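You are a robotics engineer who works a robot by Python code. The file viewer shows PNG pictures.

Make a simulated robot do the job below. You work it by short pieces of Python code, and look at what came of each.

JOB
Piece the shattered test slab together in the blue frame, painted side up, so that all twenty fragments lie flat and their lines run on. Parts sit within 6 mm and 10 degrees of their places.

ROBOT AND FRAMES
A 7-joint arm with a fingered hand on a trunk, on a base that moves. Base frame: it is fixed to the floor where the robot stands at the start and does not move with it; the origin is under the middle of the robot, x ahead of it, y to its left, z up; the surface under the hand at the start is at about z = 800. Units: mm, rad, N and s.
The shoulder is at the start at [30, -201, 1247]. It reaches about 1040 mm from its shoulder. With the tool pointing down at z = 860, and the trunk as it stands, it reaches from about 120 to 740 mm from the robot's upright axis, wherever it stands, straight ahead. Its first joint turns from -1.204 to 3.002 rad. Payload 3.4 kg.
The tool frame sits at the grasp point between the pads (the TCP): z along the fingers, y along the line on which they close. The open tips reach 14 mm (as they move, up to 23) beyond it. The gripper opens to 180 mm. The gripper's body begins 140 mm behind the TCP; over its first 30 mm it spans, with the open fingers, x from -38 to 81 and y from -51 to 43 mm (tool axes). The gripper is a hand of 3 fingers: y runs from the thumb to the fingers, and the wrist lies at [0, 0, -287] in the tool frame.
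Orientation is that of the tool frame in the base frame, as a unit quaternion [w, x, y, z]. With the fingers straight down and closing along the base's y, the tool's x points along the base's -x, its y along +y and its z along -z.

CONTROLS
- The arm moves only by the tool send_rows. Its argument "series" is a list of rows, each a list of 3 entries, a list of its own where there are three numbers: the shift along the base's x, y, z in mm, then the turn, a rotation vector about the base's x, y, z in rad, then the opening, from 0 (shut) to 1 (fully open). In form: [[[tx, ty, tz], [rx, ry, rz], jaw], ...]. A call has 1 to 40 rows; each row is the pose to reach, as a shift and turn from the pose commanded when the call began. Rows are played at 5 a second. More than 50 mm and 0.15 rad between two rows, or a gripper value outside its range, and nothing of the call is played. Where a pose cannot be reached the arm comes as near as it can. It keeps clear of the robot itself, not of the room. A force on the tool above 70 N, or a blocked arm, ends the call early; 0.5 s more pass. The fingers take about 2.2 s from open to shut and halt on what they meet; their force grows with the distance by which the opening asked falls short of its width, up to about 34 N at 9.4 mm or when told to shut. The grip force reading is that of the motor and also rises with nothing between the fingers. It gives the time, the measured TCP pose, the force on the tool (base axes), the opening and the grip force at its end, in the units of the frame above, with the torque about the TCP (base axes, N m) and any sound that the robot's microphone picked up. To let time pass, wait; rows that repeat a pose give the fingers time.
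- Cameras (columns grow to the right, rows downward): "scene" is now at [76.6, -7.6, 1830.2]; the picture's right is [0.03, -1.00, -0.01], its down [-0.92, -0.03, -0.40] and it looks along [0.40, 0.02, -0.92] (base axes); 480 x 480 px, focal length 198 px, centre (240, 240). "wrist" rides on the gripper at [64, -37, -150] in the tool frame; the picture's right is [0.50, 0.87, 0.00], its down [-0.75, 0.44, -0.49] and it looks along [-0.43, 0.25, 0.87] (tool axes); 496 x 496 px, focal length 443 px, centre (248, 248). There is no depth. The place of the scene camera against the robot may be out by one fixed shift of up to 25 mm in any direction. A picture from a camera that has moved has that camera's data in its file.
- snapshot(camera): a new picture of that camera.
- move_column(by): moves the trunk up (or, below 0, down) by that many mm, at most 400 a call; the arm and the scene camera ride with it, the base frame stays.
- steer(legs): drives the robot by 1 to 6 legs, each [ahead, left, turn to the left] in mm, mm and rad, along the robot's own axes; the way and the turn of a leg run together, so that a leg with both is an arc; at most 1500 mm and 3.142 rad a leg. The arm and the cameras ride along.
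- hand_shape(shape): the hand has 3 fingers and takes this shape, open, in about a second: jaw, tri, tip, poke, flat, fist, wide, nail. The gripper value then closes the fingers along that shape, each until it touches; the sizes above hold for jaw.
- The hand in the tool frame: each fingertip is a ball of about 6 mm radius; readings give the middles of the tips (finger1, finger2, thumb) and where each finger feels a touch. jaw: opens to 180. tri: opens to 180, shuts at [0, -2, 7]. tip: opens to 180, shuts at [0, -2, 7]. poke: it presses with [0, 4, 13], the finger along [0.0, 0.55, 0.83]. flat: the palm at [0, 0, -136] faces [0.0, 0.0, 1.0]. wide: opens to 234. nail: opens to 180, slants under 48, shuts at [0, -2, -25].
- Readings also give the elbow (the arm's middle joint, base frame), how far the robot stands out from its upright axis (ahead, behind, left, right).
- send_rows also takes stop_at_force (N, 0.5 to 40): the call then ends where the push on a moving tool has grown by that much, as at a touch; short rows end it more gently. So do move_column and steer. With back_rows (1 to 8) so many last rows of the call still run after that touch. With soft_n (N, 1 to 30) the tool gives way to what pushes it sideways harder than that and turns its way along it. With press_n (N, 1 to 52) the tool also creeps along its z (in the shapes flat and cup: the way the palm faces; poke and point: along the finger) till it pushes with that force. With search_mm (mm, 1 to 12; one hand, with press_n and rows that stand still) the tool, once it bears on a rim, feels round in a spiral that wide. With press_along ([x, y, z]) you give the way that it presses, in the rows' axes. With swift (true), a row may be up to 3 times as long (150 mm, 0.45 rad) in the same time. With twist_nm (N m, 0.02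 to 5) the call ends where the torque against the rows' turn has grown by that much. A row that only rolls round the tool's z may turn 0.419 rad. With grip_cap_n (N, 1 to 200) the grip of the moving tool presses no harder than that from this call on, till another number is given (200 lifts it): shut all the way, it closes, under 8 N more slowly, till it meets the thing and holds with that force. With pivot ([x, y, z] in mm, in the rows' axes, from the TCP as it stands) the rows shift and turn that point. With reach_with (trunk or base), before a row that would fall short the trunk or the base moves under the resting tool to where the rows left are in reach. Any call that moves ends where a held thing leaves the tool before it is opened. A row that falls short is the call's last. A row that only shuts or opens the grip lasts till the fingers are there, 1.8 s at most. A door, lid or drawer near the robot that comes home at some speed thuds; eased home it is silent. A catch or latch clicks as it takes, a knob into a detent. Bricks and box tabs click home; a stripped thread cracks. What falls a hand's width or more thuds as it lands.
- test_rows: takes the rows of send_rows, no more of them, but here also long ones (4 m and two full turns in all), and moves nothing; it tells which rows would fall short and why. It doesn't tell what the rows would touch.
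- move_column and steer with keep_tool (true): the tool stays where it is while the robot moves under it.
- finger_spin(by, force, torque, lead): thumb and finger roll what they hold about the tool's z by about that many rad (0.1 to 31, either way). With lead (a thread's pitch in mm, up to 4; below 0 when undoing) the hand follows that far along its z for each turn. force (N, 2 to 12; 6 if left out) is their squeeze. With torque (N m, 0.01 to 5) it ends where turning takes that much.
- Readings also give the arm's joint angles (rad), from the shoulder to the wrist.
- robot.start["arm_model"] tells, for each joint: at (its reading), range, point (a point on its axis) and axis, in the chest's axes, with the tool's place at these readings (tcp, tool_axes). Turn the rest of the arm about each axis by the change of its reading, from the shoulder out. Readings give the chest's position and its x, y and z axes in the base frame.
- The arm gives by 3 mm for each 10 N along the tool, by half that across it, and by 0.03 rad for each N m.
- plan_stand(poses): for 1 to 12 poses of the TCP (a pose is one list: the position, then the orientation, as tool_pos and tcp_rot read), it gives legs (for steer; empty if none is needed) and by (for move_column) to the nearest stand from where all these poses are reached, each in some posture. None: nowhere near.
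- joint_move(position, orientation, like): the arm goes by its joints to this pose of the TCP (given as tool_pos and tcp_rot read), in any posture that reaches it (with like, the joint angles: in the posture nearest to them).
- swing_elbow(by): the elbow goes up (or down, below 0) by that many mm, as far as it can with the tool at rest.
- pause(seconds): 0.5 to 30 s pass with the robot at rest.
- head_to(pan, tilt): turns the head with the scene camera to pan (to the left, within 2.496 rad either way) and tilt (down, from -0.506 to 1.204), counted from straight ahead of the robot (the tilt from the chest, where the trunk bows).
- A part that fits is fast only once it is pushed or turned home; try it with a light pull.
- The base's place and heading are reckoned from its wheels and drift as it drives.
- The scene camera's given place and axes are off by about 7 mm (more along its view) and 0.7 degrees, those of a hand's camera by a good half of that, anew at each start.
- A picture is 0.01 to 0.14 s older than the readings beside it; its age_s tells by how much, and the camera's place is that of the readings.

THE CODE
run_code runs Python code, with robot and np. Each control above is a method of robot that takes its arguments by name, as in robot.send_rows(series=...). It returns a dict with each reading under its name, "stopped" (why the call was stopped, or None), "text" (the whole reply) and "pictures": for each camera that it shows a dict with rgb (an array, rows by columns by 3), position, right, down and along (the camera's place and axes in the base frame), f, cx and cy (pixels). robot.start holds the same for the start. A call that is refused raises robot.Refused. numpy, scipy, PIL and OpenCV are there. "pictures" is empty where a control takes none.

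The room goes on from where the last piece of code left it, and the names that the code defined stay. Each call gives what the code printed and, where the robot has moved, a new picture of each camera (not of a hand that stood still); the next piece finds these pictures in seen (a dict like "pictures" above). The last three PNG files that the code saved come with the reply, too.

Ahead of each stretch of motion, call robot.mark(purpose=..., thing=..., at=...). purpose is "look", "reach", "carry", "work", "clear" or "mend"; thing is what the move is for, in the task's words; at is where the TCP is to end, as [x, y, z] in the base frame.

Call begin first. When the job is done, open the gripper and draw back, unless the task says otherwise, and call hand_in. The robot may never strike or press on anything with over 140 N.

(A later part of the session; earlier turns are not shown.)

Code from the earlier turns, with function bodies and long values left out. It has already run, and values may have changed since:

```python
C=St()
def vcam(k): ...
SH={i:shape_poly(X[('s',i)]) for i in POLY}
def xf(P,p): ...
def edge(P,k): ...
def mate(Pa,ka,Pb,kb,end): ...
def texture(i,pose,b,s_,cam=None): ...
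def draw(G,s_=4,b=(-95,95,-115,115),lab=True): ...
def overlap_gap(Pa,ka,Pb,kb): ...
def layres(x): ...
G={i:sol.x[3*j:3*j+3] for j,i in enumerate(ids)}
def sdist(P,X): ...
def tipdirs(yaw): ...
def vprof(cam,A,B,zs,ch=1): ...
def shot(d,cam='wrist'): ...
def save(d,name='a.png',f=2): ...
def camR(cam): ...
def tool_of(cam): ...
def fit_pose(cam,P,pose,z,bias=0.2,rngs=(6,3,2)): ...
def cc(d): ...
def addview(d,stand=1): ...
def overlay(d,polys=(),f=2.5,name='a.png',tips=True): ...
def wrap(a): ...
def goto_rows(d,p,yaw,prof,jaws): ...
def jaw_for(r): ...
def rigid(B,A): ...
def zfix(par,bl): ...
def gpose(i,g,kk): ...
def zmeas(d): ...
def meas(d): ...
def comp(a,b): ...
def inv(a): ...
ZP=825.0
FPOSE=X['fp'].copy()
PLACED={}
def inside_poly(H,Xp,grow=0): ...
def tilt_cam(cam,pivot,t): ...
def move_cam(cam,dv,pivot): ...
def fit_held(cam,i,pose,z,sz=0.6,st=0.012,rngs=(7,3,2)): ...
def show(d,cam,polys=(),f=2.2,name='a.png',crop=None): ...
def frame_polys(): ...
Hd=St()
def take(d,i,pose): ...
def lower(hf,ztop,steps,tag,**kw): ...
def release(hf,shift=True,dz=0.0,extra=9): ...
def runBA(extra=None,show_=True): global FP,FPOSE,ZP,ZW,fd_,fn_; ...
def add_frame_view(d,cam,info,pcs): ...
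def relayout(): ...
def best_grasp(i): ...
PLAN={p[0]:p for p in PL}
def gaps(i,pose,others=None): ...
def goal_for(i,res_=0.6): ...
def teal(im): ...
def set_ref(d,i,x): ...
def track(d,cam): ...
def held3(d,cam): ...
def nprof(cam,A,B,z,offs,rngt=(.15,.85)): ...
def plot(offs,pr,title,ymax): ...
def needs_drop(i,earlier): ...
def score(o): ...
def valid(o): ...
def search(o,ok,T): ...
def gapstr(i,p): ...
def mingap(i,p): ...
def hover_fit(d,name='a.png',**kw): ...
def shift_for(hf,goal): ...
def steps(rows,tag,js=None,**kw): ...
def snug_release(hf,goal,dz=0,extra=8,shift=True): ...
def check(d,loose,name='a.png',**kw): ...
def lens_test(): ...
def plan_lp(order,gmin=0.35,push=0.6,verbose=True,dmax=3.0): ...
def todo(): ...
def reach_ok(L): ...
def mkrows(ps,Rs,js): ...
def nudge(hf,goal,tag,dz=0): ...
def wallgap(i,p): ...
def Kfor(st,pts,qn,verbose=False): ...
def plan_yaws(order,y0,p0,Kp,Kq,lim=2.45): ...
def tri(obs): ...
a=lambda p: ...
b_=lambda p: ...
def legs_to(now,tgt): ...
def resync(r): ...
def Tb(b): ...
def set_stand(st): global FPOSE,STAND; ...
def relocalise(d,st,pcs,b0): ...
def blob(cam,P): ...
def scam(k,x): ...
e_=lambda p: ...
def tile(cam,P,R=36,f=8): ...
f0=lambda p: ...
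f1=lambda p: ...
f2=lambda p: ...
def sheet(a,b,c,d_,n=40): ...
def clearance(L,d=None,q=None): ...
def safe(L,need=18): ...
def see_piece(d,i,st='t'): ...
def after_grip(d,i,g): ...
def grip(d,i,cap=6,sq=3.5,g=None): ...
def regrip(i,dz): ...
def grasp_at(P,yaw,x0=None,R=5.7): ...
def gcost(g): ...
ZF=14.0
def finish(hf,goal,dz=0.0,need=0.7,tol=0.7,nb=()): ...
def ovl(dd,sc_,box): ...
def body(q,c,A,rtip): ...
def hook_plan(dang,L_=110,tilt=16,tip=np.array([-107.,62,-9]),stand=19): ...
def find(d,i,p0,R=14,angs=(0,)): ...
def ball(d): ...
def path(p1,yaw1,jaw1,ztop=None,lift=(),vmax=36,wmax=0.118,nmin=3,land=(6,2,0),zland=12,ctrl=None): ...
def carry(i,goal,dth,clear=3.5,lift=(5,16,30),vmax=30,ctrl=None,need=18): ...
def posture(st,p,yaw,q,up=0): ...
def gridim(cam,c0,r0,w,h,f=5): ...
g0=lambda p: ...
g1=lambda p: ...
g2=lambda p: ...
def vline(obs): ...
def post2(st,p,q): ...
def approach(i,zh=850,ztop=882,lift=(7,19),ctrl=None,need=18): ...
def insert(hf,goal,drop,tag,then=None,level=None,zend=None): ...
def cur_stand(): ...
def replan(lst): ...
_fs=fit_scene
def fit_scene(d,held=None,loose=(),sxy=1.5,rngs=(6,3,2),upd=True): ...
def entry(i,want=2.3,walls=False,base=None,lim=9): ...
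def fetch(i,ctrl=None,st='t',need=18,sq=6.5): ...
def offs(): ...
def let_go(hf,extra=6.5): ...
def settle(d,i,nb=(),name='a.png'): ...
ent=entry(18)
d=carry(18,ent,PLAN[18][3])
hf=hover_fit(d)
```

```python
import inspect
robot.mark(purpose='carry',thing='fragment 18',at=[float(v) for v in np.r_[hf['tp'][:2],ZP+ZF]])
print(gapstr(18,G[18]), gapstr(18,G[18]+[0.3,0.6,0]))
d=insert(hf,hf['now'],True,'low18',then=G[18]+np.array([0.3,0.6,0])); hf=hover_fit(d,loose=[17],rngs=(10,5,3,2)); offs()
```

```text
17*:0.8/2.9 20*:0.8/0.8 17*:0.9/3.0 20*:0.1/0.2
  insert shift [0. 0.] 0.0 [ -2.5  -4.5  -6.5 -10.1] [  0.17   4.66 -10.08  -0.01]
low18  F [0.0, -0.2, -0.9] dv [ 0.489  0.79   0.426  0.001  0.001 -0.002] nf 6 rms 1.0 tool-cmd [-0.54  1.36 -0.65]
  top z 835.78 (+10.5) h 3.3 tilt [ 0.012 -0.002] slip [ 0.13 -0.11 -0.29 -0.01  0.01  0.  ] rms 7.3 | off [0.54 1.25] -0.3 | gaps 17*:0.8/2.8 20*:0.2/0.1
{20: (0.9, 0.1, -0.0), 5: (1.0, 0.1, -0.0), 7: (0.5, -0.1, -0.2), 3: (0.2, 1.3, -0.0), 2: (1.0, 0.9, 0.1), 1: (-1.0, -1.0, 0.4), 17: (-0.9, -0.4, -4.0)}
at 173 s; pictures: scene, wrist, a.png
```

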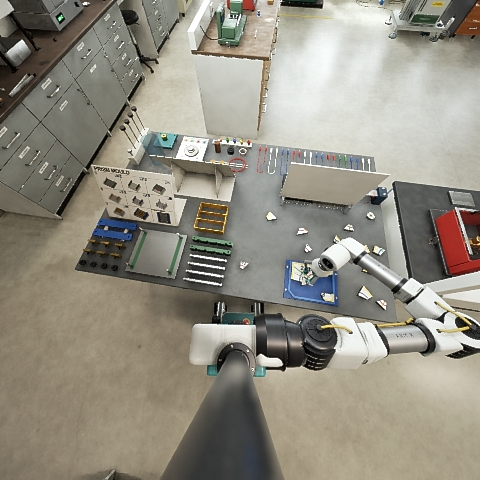

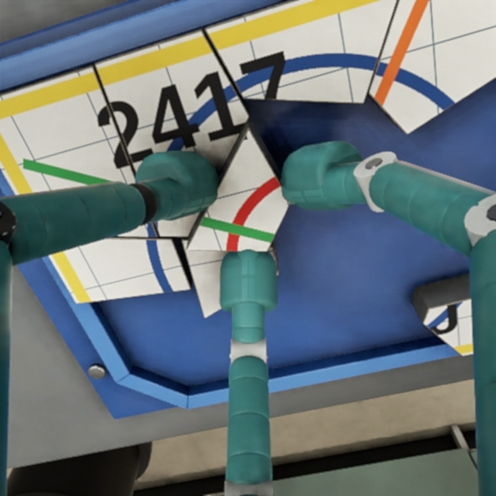

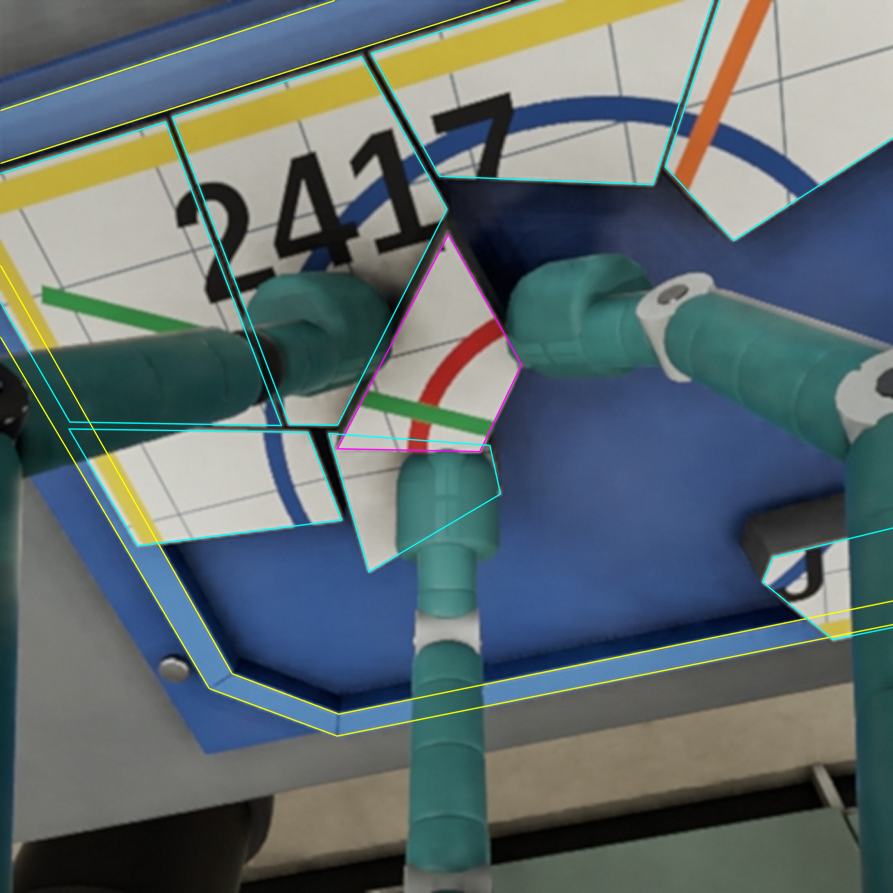

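```python
d=let_go(hf); settle(d,18,nb=[17])
```

```text
drop shift [-0.75 -1.26] 1.1
rel18 F [-0.34, -0.48, -0.12] gap 37.2 dv [ 0.471  0.824  0.368  0.001  0.001 -0.002] nf 6 {'F': 1.1, 20: 0.1, 5: 0.3, 7: 0.2, 3: 0.6, 2: 0.2, 1: 0.4, 17: 0.2, 18: 0.2} tool-cmd [-0.29  1.57 -0.32]
   18 off [-0.23 -0.01] 0.8 gaps 17*:0.4/2.7 20*:1.3/2.2 | z +0.11 tilt [-0.004 -0.005]
   17 off [-1.09 -0.4 ] -3.7 gaps 18*:2.7/0.4 2*:3.3/1.8 20*:1.5/1.4 | z +0.03 tilt [-0.006  0.004]
{20: (0.9, 0.2, -0.0), 5: (0.9, 0.1, -0.0), 7: (0.5, -0.1, -0.2), 3: (0.1, 1.2, -0.1), 2: (0.9, 0.9, 0.1), 1: (-1.0, -1.0, 0.4), 17: (-1.1, -0.4, -3.7), 18: (-0.2, -0.0, 0.8)}
at 174 s; pictures: scene, wrist, a.png
```

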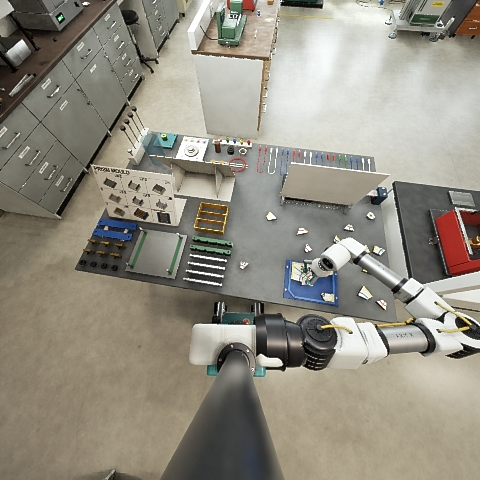

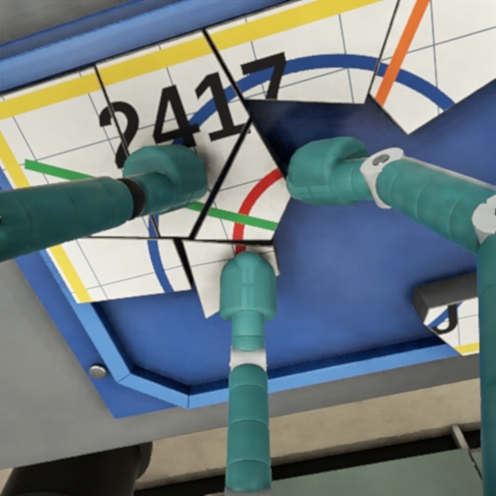

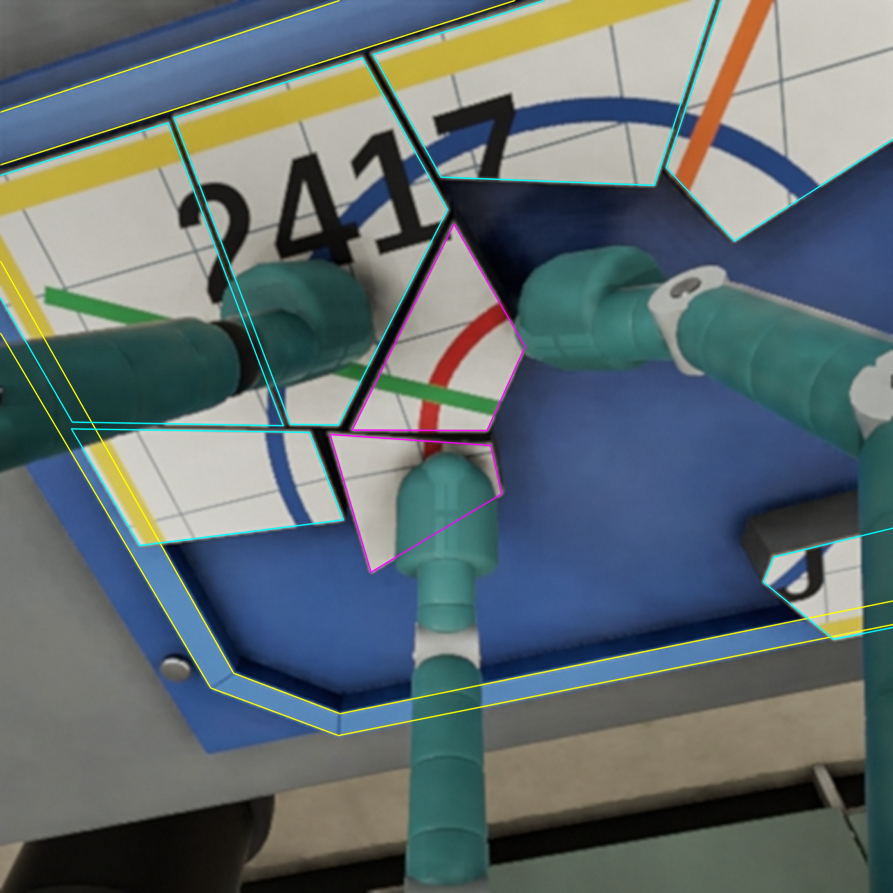

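```python
print(PLAN[16], PLAN[6]); d=fetch(16)
```

```text
(16, 0, 0.83, 0.54) (6, 0, 0.83, 1.76)
  clearance {} q [ 1.15  1.28 -1.29  1.75 -1.73  1.44  1.3 ] [ 390. -204. 1190.]
pre 16 None q [1.18, 1.274, -1.323, 1.759, -1.724, 1.44, 1.316] elbow [394.1, -204.0, 1194.1] meas-cmd [0.3 1.5 0.1]
seen 16 0.84 [ 0.722  0.797 -0.004] [0.2 0.2 0.1 0.1 0.2 0.2 0.2 0.2]
gap, margin [1.898  2.0934] rms 0.243
  v [-0.305 -0.146 -0.463 -0.002  0.001  0.001] res 0.16
grip: gap 25.9 want 27.2 gf 8.1 touch [[13.7, 8.7, 7.2], [-12.9, 8.3, 6.3], [-0.6, -12.1, 7.6]] F [0.03, 0.21, 0.41] meas-cmd [ 1.   0.9 -1.6]
  moved [-0.453  0.842  0.014] tilt [-0.002 -0.003] h vis 2.18 h read 1.59 res 0.2
at 180 s; pictures: scene, wrist, b.png
```

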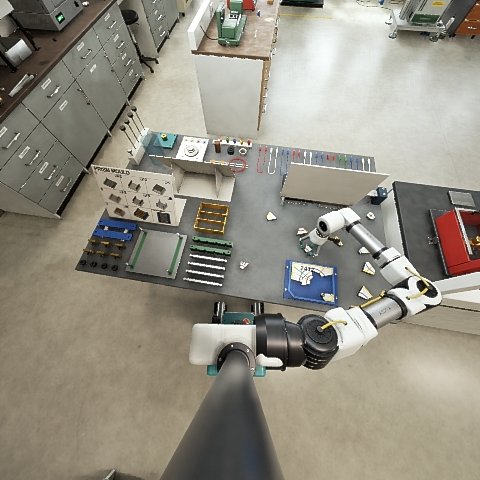

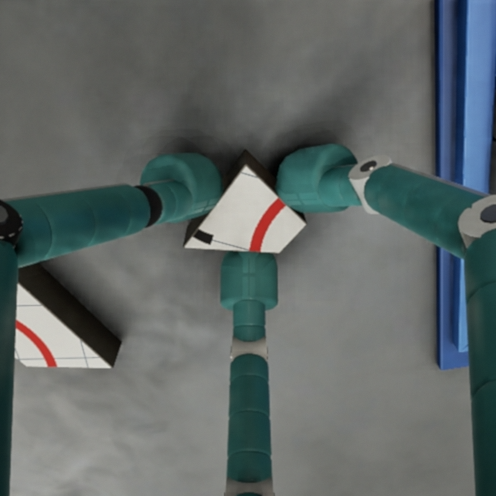

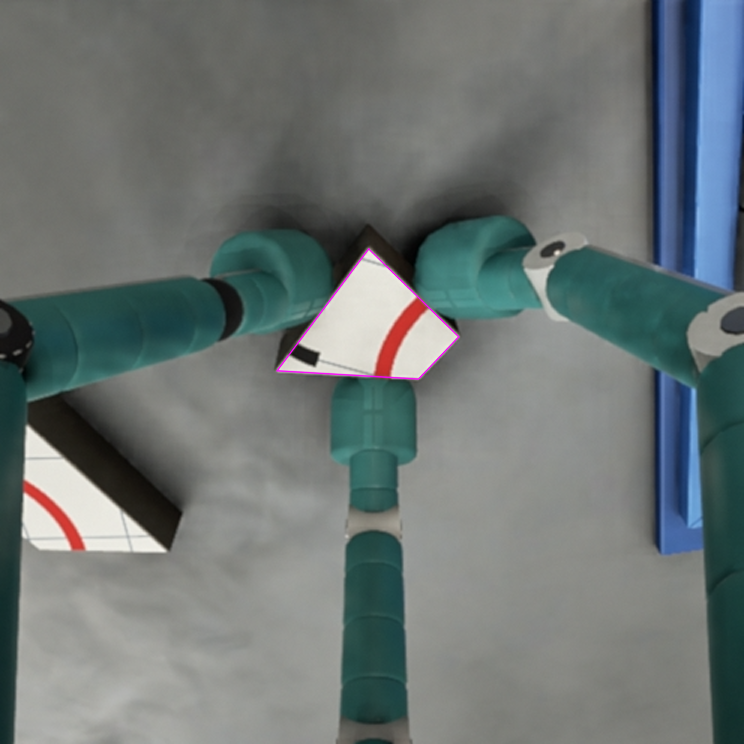

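```python
e=entry(16); d=carry(16,e,PLAN[16][3]); hf=hover_fit(d)
```

```text
entry 16 (np.float64(-1.5), np.float64(-2.0)) 18*:2.6/2.3 5*:2.4/2.4 20*:2.3/2.3
  clearance {} q [ 1.08  1.64 -1.39  2.11 -1.72  1.26  0.84] [ 271. -243. 1248.]
hov 16 None q [1.045, 1.627, -1.342, 2.128, -1.73, 1.288, 0.869] gf 7.4 gap 25.6
hov16  F [0.9, -0.1, 0.5] dv [ 0.909 -0.243  1.05   0.001  0.001 -0.002] nf 7 rms 1.9 tool-cmd [-1.31  0.98 -1.  ]
  top z 845.16 (+19.9) h 2.3 tilt [0.005 0.008] slip [ 0.3   0.2  -0.08 -0.01  0.   -0.02] rms 4.3 | off [-1.94 -2.47] -1.5 | gaps 18*:3.6/2.5 5*:2.9/2.0 20*:3.4/3.4
at 183 s; pictures: scene, wrist, a.png
```

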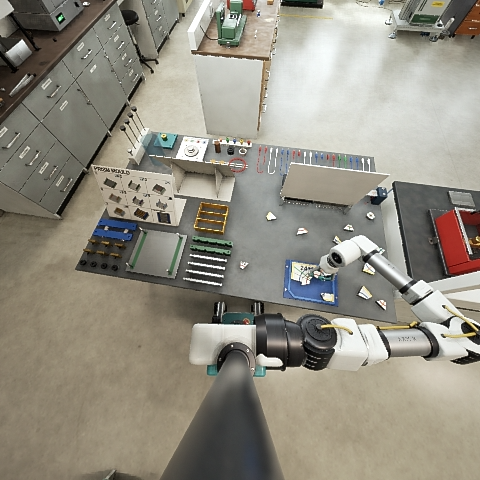

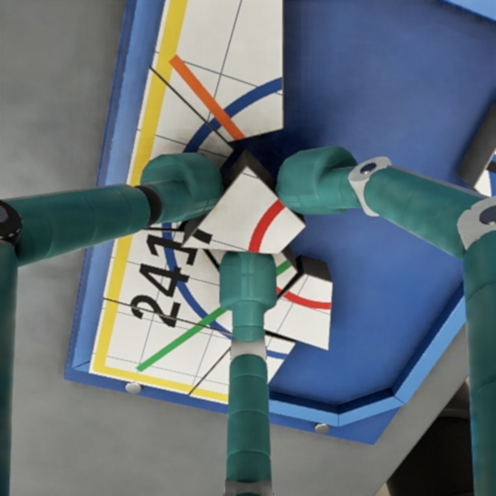

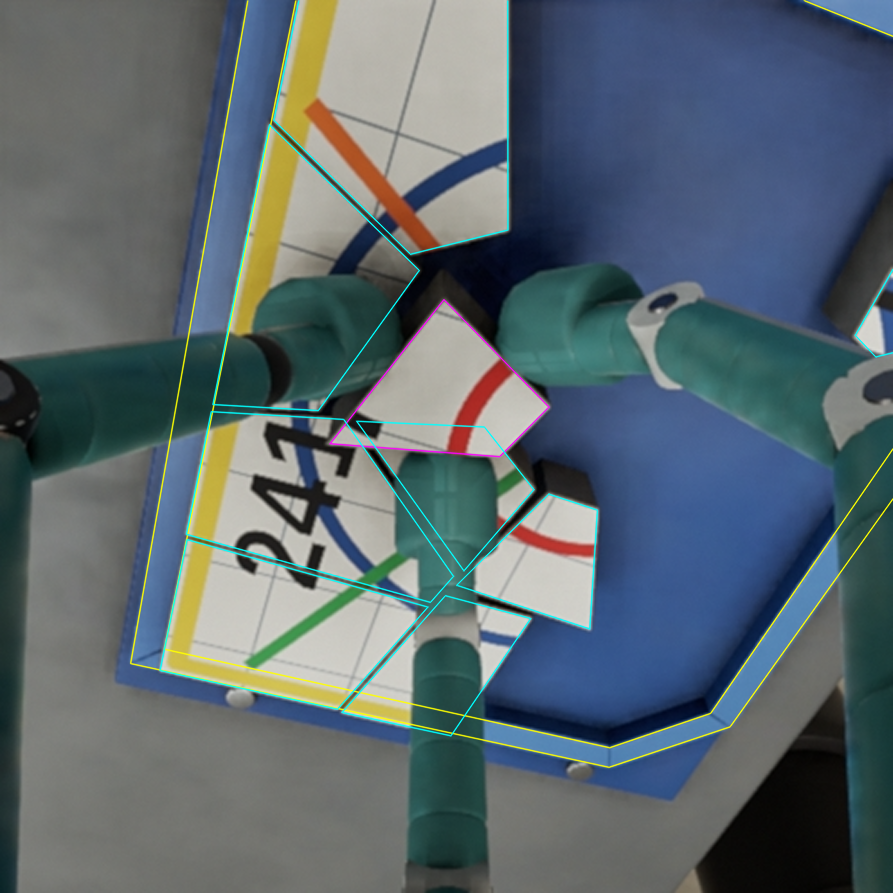

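```python
g=G[16]+np.array([0.4,0.4,0]); print(gapstr(16,g))
d=insert(hf,hf['now'],True,'low16',then=g); hf=hover_fit(d,rngs=(10,5,3,2))
```

```text
18*:0.8/0.5 5*:1.2/1.2 20*:0.5/0.5
  insert shift [0. 0.] 0.0 [-1.6 -3.6 -5.6 -8.2] [ 2.51  2.82 -8.19  0.03]
low16  F [0.3, 0.1, -0.5] dv [-0.295  0.42   0.477  0.001 -0.    -0.002] nf 6 rms 0.9 tool-cmd [-0.71  1.08 -1.1 ]
  top z 837.19 (+12.0) h 1.9 tilt [ 0.021 -0.01 ] slip [ 0.39 -0.3   0.24  0.02  0.01 -0.01] rms 5.1 | off [1.05 0.5 ] 0.7 | gaps 18*:0.7/0.7 5*:0.4/0.9 20*:0.3/0.4
at 184 s; pictures: scene, wrist, a.png
```

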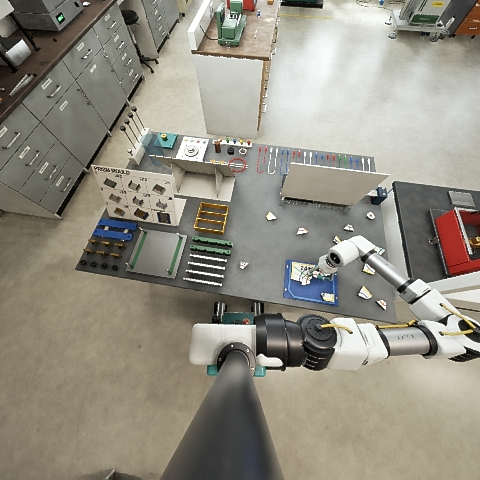

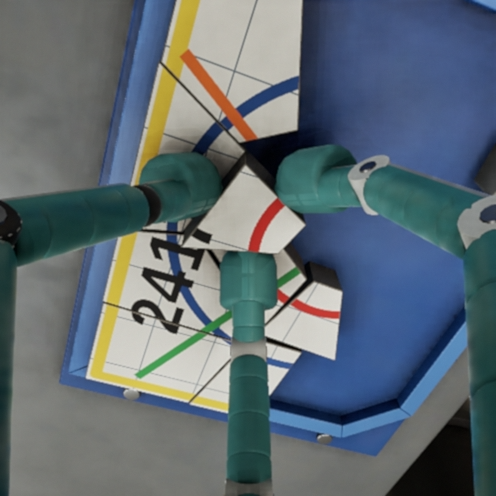

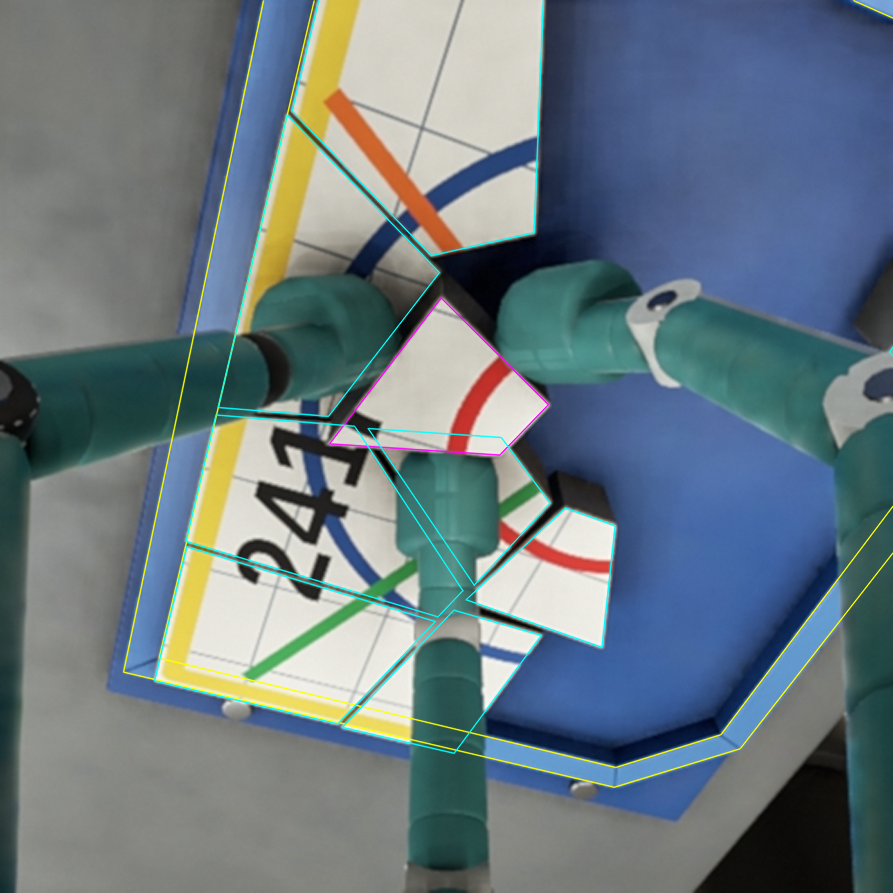

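```python
d=let_go(hf); _=settle(d,16,nb=[18,17])
```

```text
drop shift [-1.87 -0.09] -1.2
rel16 F [-0.24, -0.12, -0.32] gap 33.6 dv [-0.323  0.436  0.467  0.001 -0.    -0.001] nf 6 {'F': 0.9, 20: 0.5, 5: 0.3, 7: 0.6, 3: 0.4, 2: 0.3, 17: 0.5, 18: 0.5, 16: 0.3} tool-cmd [-0.62  1.1  -0.81]
   16 off [-0.84  0.43] -0.6 gaps 18*:0.9/0.4 5*:2.5/2.2 20*:0.4/0.4 | z +0.31 tilt [-0.006  0.   ]
   18 off [-0.56  0.29] 0.5 gaps 16*:0.4/0.9 17*:0.3/2.4 20*:1.4/2.0 | z +0.18 tilt [-0.009 -0.002]
   17 off [-1.27 -0.4 ] -3.7 gaps 18*:2.4/0.3 2*:3.3/1.8 20*:1.5/1.4 | z +0.51 tilt [ 0.001 -0.001]
{20: (0.8, 0.2, -0.1), 5: (0.8, 0.0, -0.0), 7: (0.4, 0.1, -0.2), 3: (0.0, 1.2, -0.1), 2: (1.0, 0.9, 0.1), 1: (-1.0, -1.0, 0.4), 17: (-1.3, -0.4, -3.7), 18: (-0.6, 0.3, 0.5), 16: (-0.8, 0.4, -0.6)}
at 186 s; pictures: scene, wrist, a.png
```

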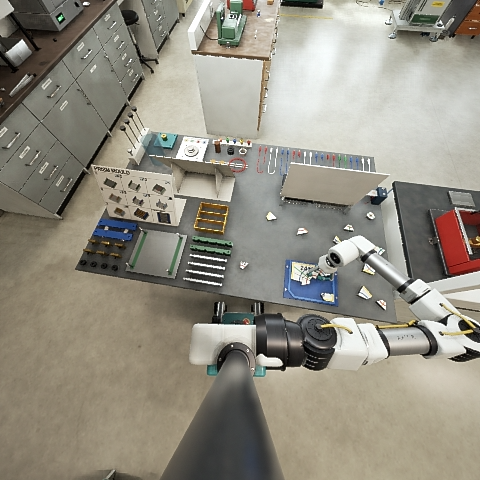

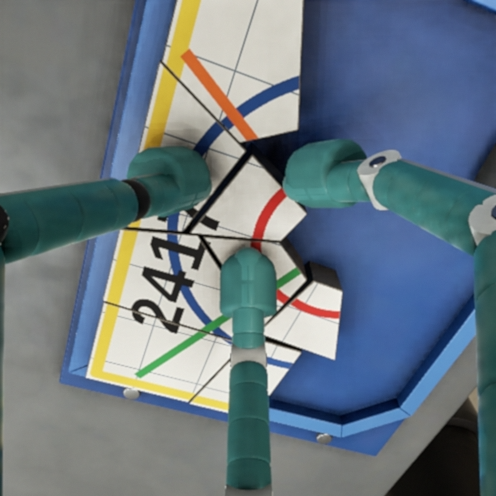

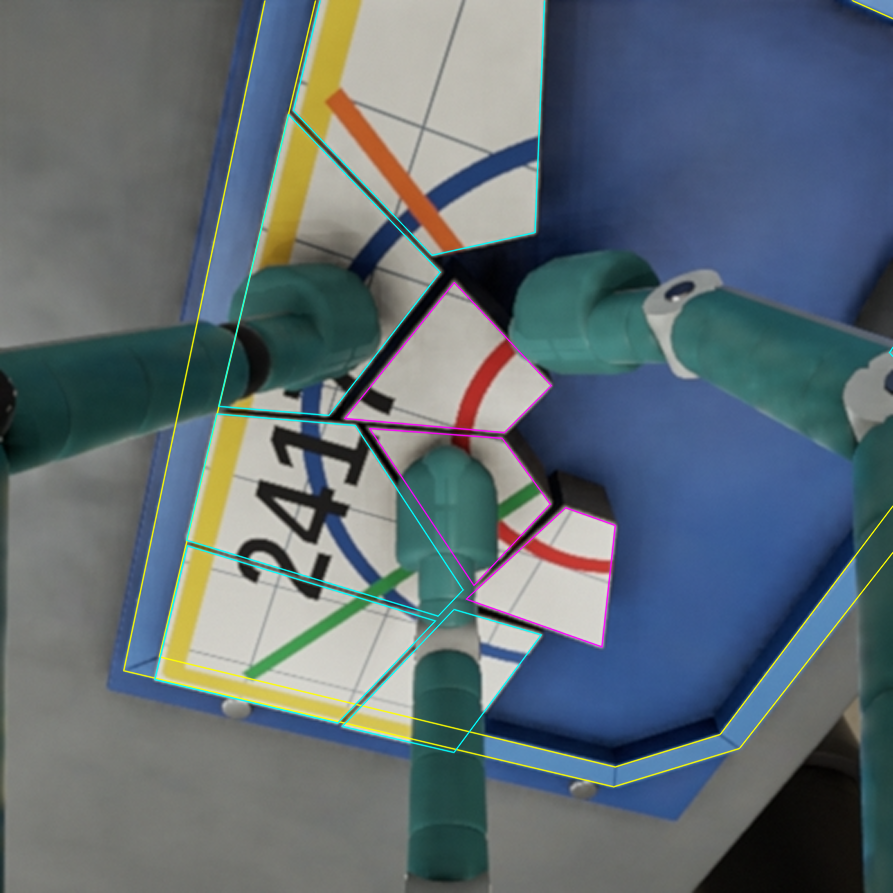

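```python
d=fetch(6)
```

```text
clearance {'board': (61, 'block', 9)} q [ 1.2   0.99 -1.24  1.38 -1.78  1.52  1.19] [ 473. -143. 1161.]
pre 6 None q [1.243, 0.998, -1.302, 1.388, -1.758, 1.503, 1.21] elbow [479.8, -144.8, 1171.5] meas-cmd [ 0.1  0.6 -1.8]
seen 6 0.77 [-0.453  0.717 -0.001] [ 0.  -0.2  0.1  0.  -0.3  0.1  0.2  0.2]
gap, margin [1.8783 2.1244] rms 0.246
  v [ 0.246 -0.316 -0.018 -0.001 -0.001 -0.   ] res 0.03
grip: gap 34.9 want 34.6 gf 6.0 touch [[14.2, 9.7, 7.3], [-16.2, 8.7, 6.8], [0.2, -19.3, 6.8]] F [-0.02, 0.09, 0.06] meas-cmd [ 0.1  0.3 -1.7]
  moved [ 0.329 -0.157 -0.006] tilt [-0.    -0.001] h vis 3.28 h read 3.15 res 0.1
at 192 s; pictures: scene, wrist, b.png
```

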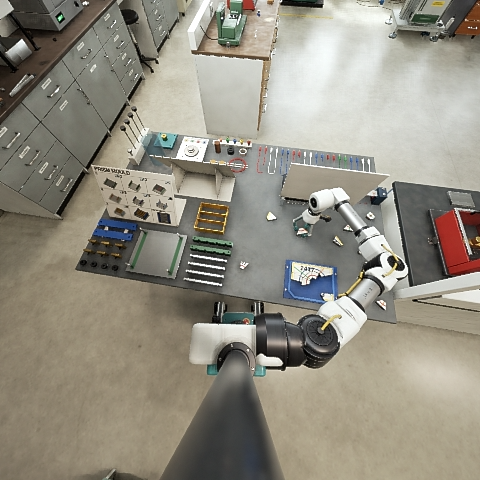

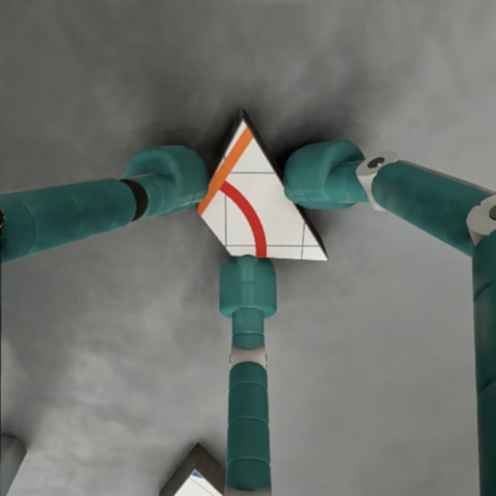

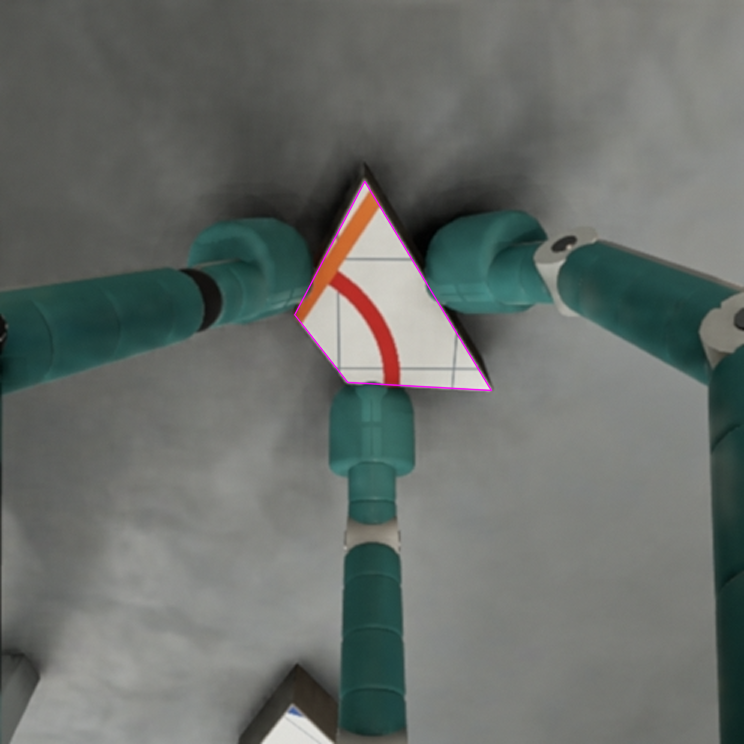

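```python
e=entry(6); d=carry(6,e,PLAN[6][3]); hf=hover_fit(d)
```

```text
entry 6 (np.float64(-5.0), np.float64(0.0)) 16*:2.9/3.1 3*:2.5/2.4 5*:3.5/3.5
  clearance {'board': (62, 'block', 2)} q [ 1.07  1.75 -1.43  2.15 -1.71  1.2  -0.49] [ 235. -244. 1269.]
hov 6 None q [1.065, 1.742, -1.405, 2.18, -1.726, 1.222, -0.449] gf 8.0 gap 35.8
hov6  F [0.0, -0.4, -0.9] dv [-0.631  0.374 -0.815 -0.001  0.001 -0.002] nf 5 rms 5.2 tool-cmd [-0.24  1.69 -0.34]
  top z 845.19 (+20.0) h 4.2 tilt [ 0.017 -0.022] slip [ 0.19  0.54 -0.91  0.01 -0.02  0.  ] rms 6.7 | off [-5.35  0.57] 0.1 | gaps 16*:2.5/2.8 3*:3.1/3.1 5*:3.1/3.1
at 196 s; pictures: scene, wrist, a.png
```

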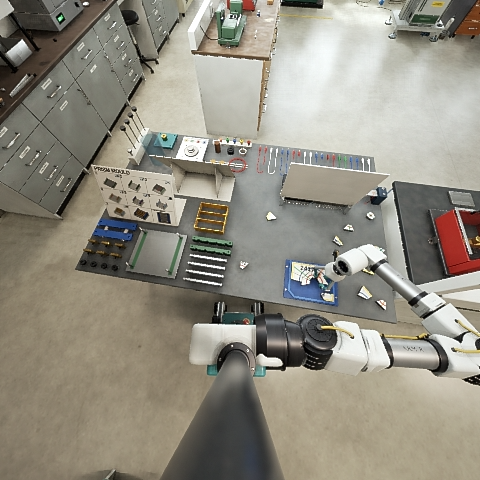

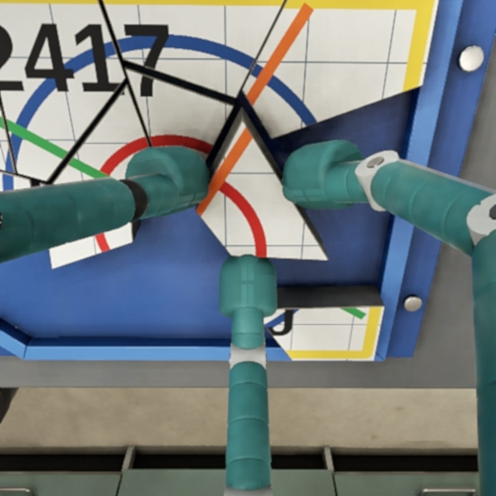

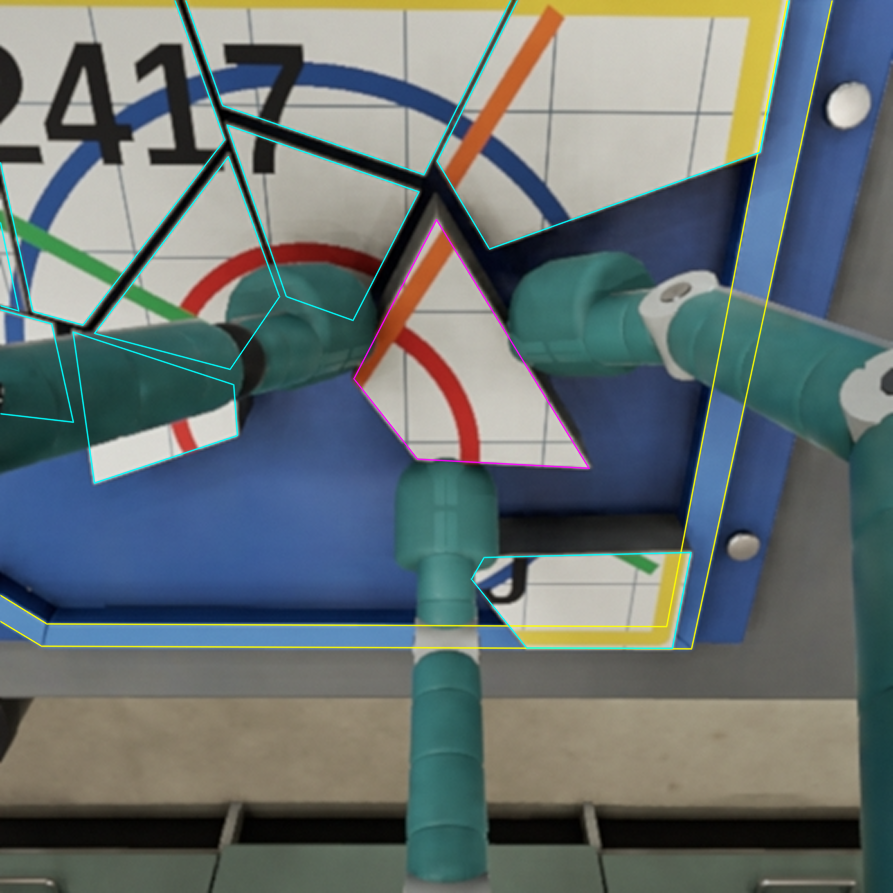

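```python
g=G[6]+np.array([0.3,0.5,0]); print(gapstr(6,g))
d=insert(hf,hf['now'],True,'low6',then=g); hf=hover_fit(d,loose=[16],rngs=(10,5,3,2))
```

```text
16*:0.0/0.2 3*:0.0/-0.0 5*:0.7/0.7
  insert shift [0. 0.] 0.0 [ -1.7  -3.7  -5.7 -10.2] [  5.66  -0.3  -10.17  -0.  ]
low6  F [-0.9, 0.2, -0.8] dv [-0.763  0.353  0.487  0.001 -0.     0.   ] nf 4 rms 3.0 tool-cmd [-0.54  2.19 -0.42]
  top z 834.79 (+9.6) h 4.4 tilt [ 0.018 -0.022] slip [ 0.22  0.64 -1.05  0.01 -0.02  0.01] rms 7.0 | off [-0.14  0.99] 0.2 | gaps 16*:0.3/0.4 3*:0.7/0.7 5*:0.4/0.4
at 198 s; pictures: scene, wrist, a.png
```

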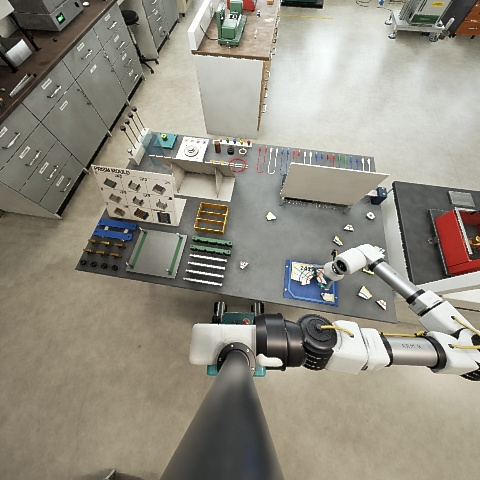

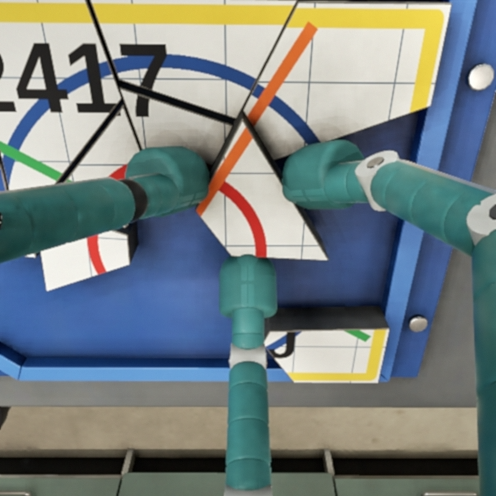

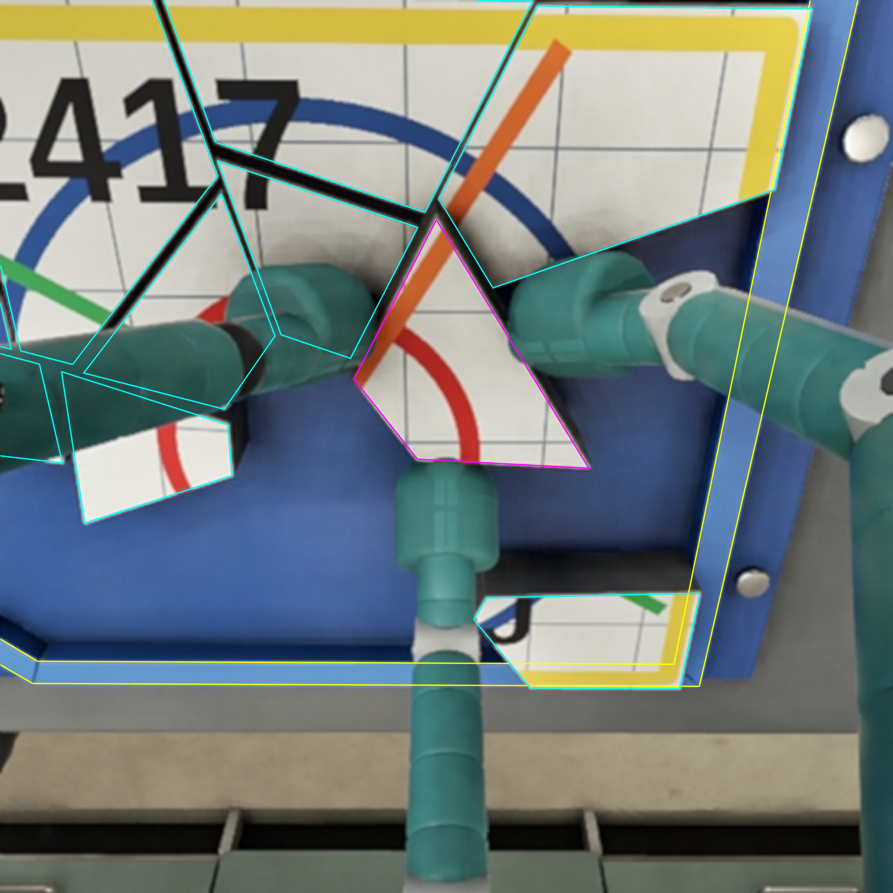

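```python
d=let_go(hf); _=settle(d,6,nb=[16,17,18])
```

```text
drop shift [ 1.18 -0.1 ] -0.2
rel6 F [-0.28, -0.17, -0.58] gap 42.0 dv [-0.775  0.499  0.546  0.    -0.     0.   ] nf 4 {'F': 0.7, 20: 1.5, 5: 0.3, 3: 0.4, 2: 0.4, 1: 0.5, 17: 0.5, 18: 0.3, 16: 0.2, 6: 0.5} tool-cmd [-0.4   1.92 -0.44]
   6 off [1.04 0.94] 0.1 gaps 16*:0.1/0.2 3*:0.2/0.2 5*:0.0/0.0 | z +0.01 tilt [-0.004 -0.01 ]
   16 off [-0.42  1.03] -0.1 gaps 6*:0.2/0.1 18*:0.5/0.1 5*:2.1/2.0 20*:-0.1/-0.1 | z -0.10 tilt [-0.007  0.001]
   17 off [-1.33 -0.31] -3.6 gaps 18*:2.5/0.2 2*:3.2/1.8 20*:1.5/1.4 | z +0.61 tilt [-0.004  0.003]
   18 off [-0.56  0.41] 0.7 gaps 16*:0.1/0.5 17*:0.2/2.5 20*:1.4/1.8 | z +0.73 tilt [-0.006 -0.011]
{20: (0.8, 0.4, 0.4), 5: (0.7, 0.3, 0.0), 7: (0.5, 0.1, -0.2), 3: (0.3, 1.2, 0.0), 2: (1.0, 1.0, 0.1), 1: (-1.3, -1.0, 0.4), 17: (-1.3, -0.3, -3.6), 18: (-0.6, 0.4, 0.7), 16: (-0.4, 1.0, -0.1), 6: (1.0, 0.9, 0.1)}
at 200 s; pictures: scene, wrist, a.png
```

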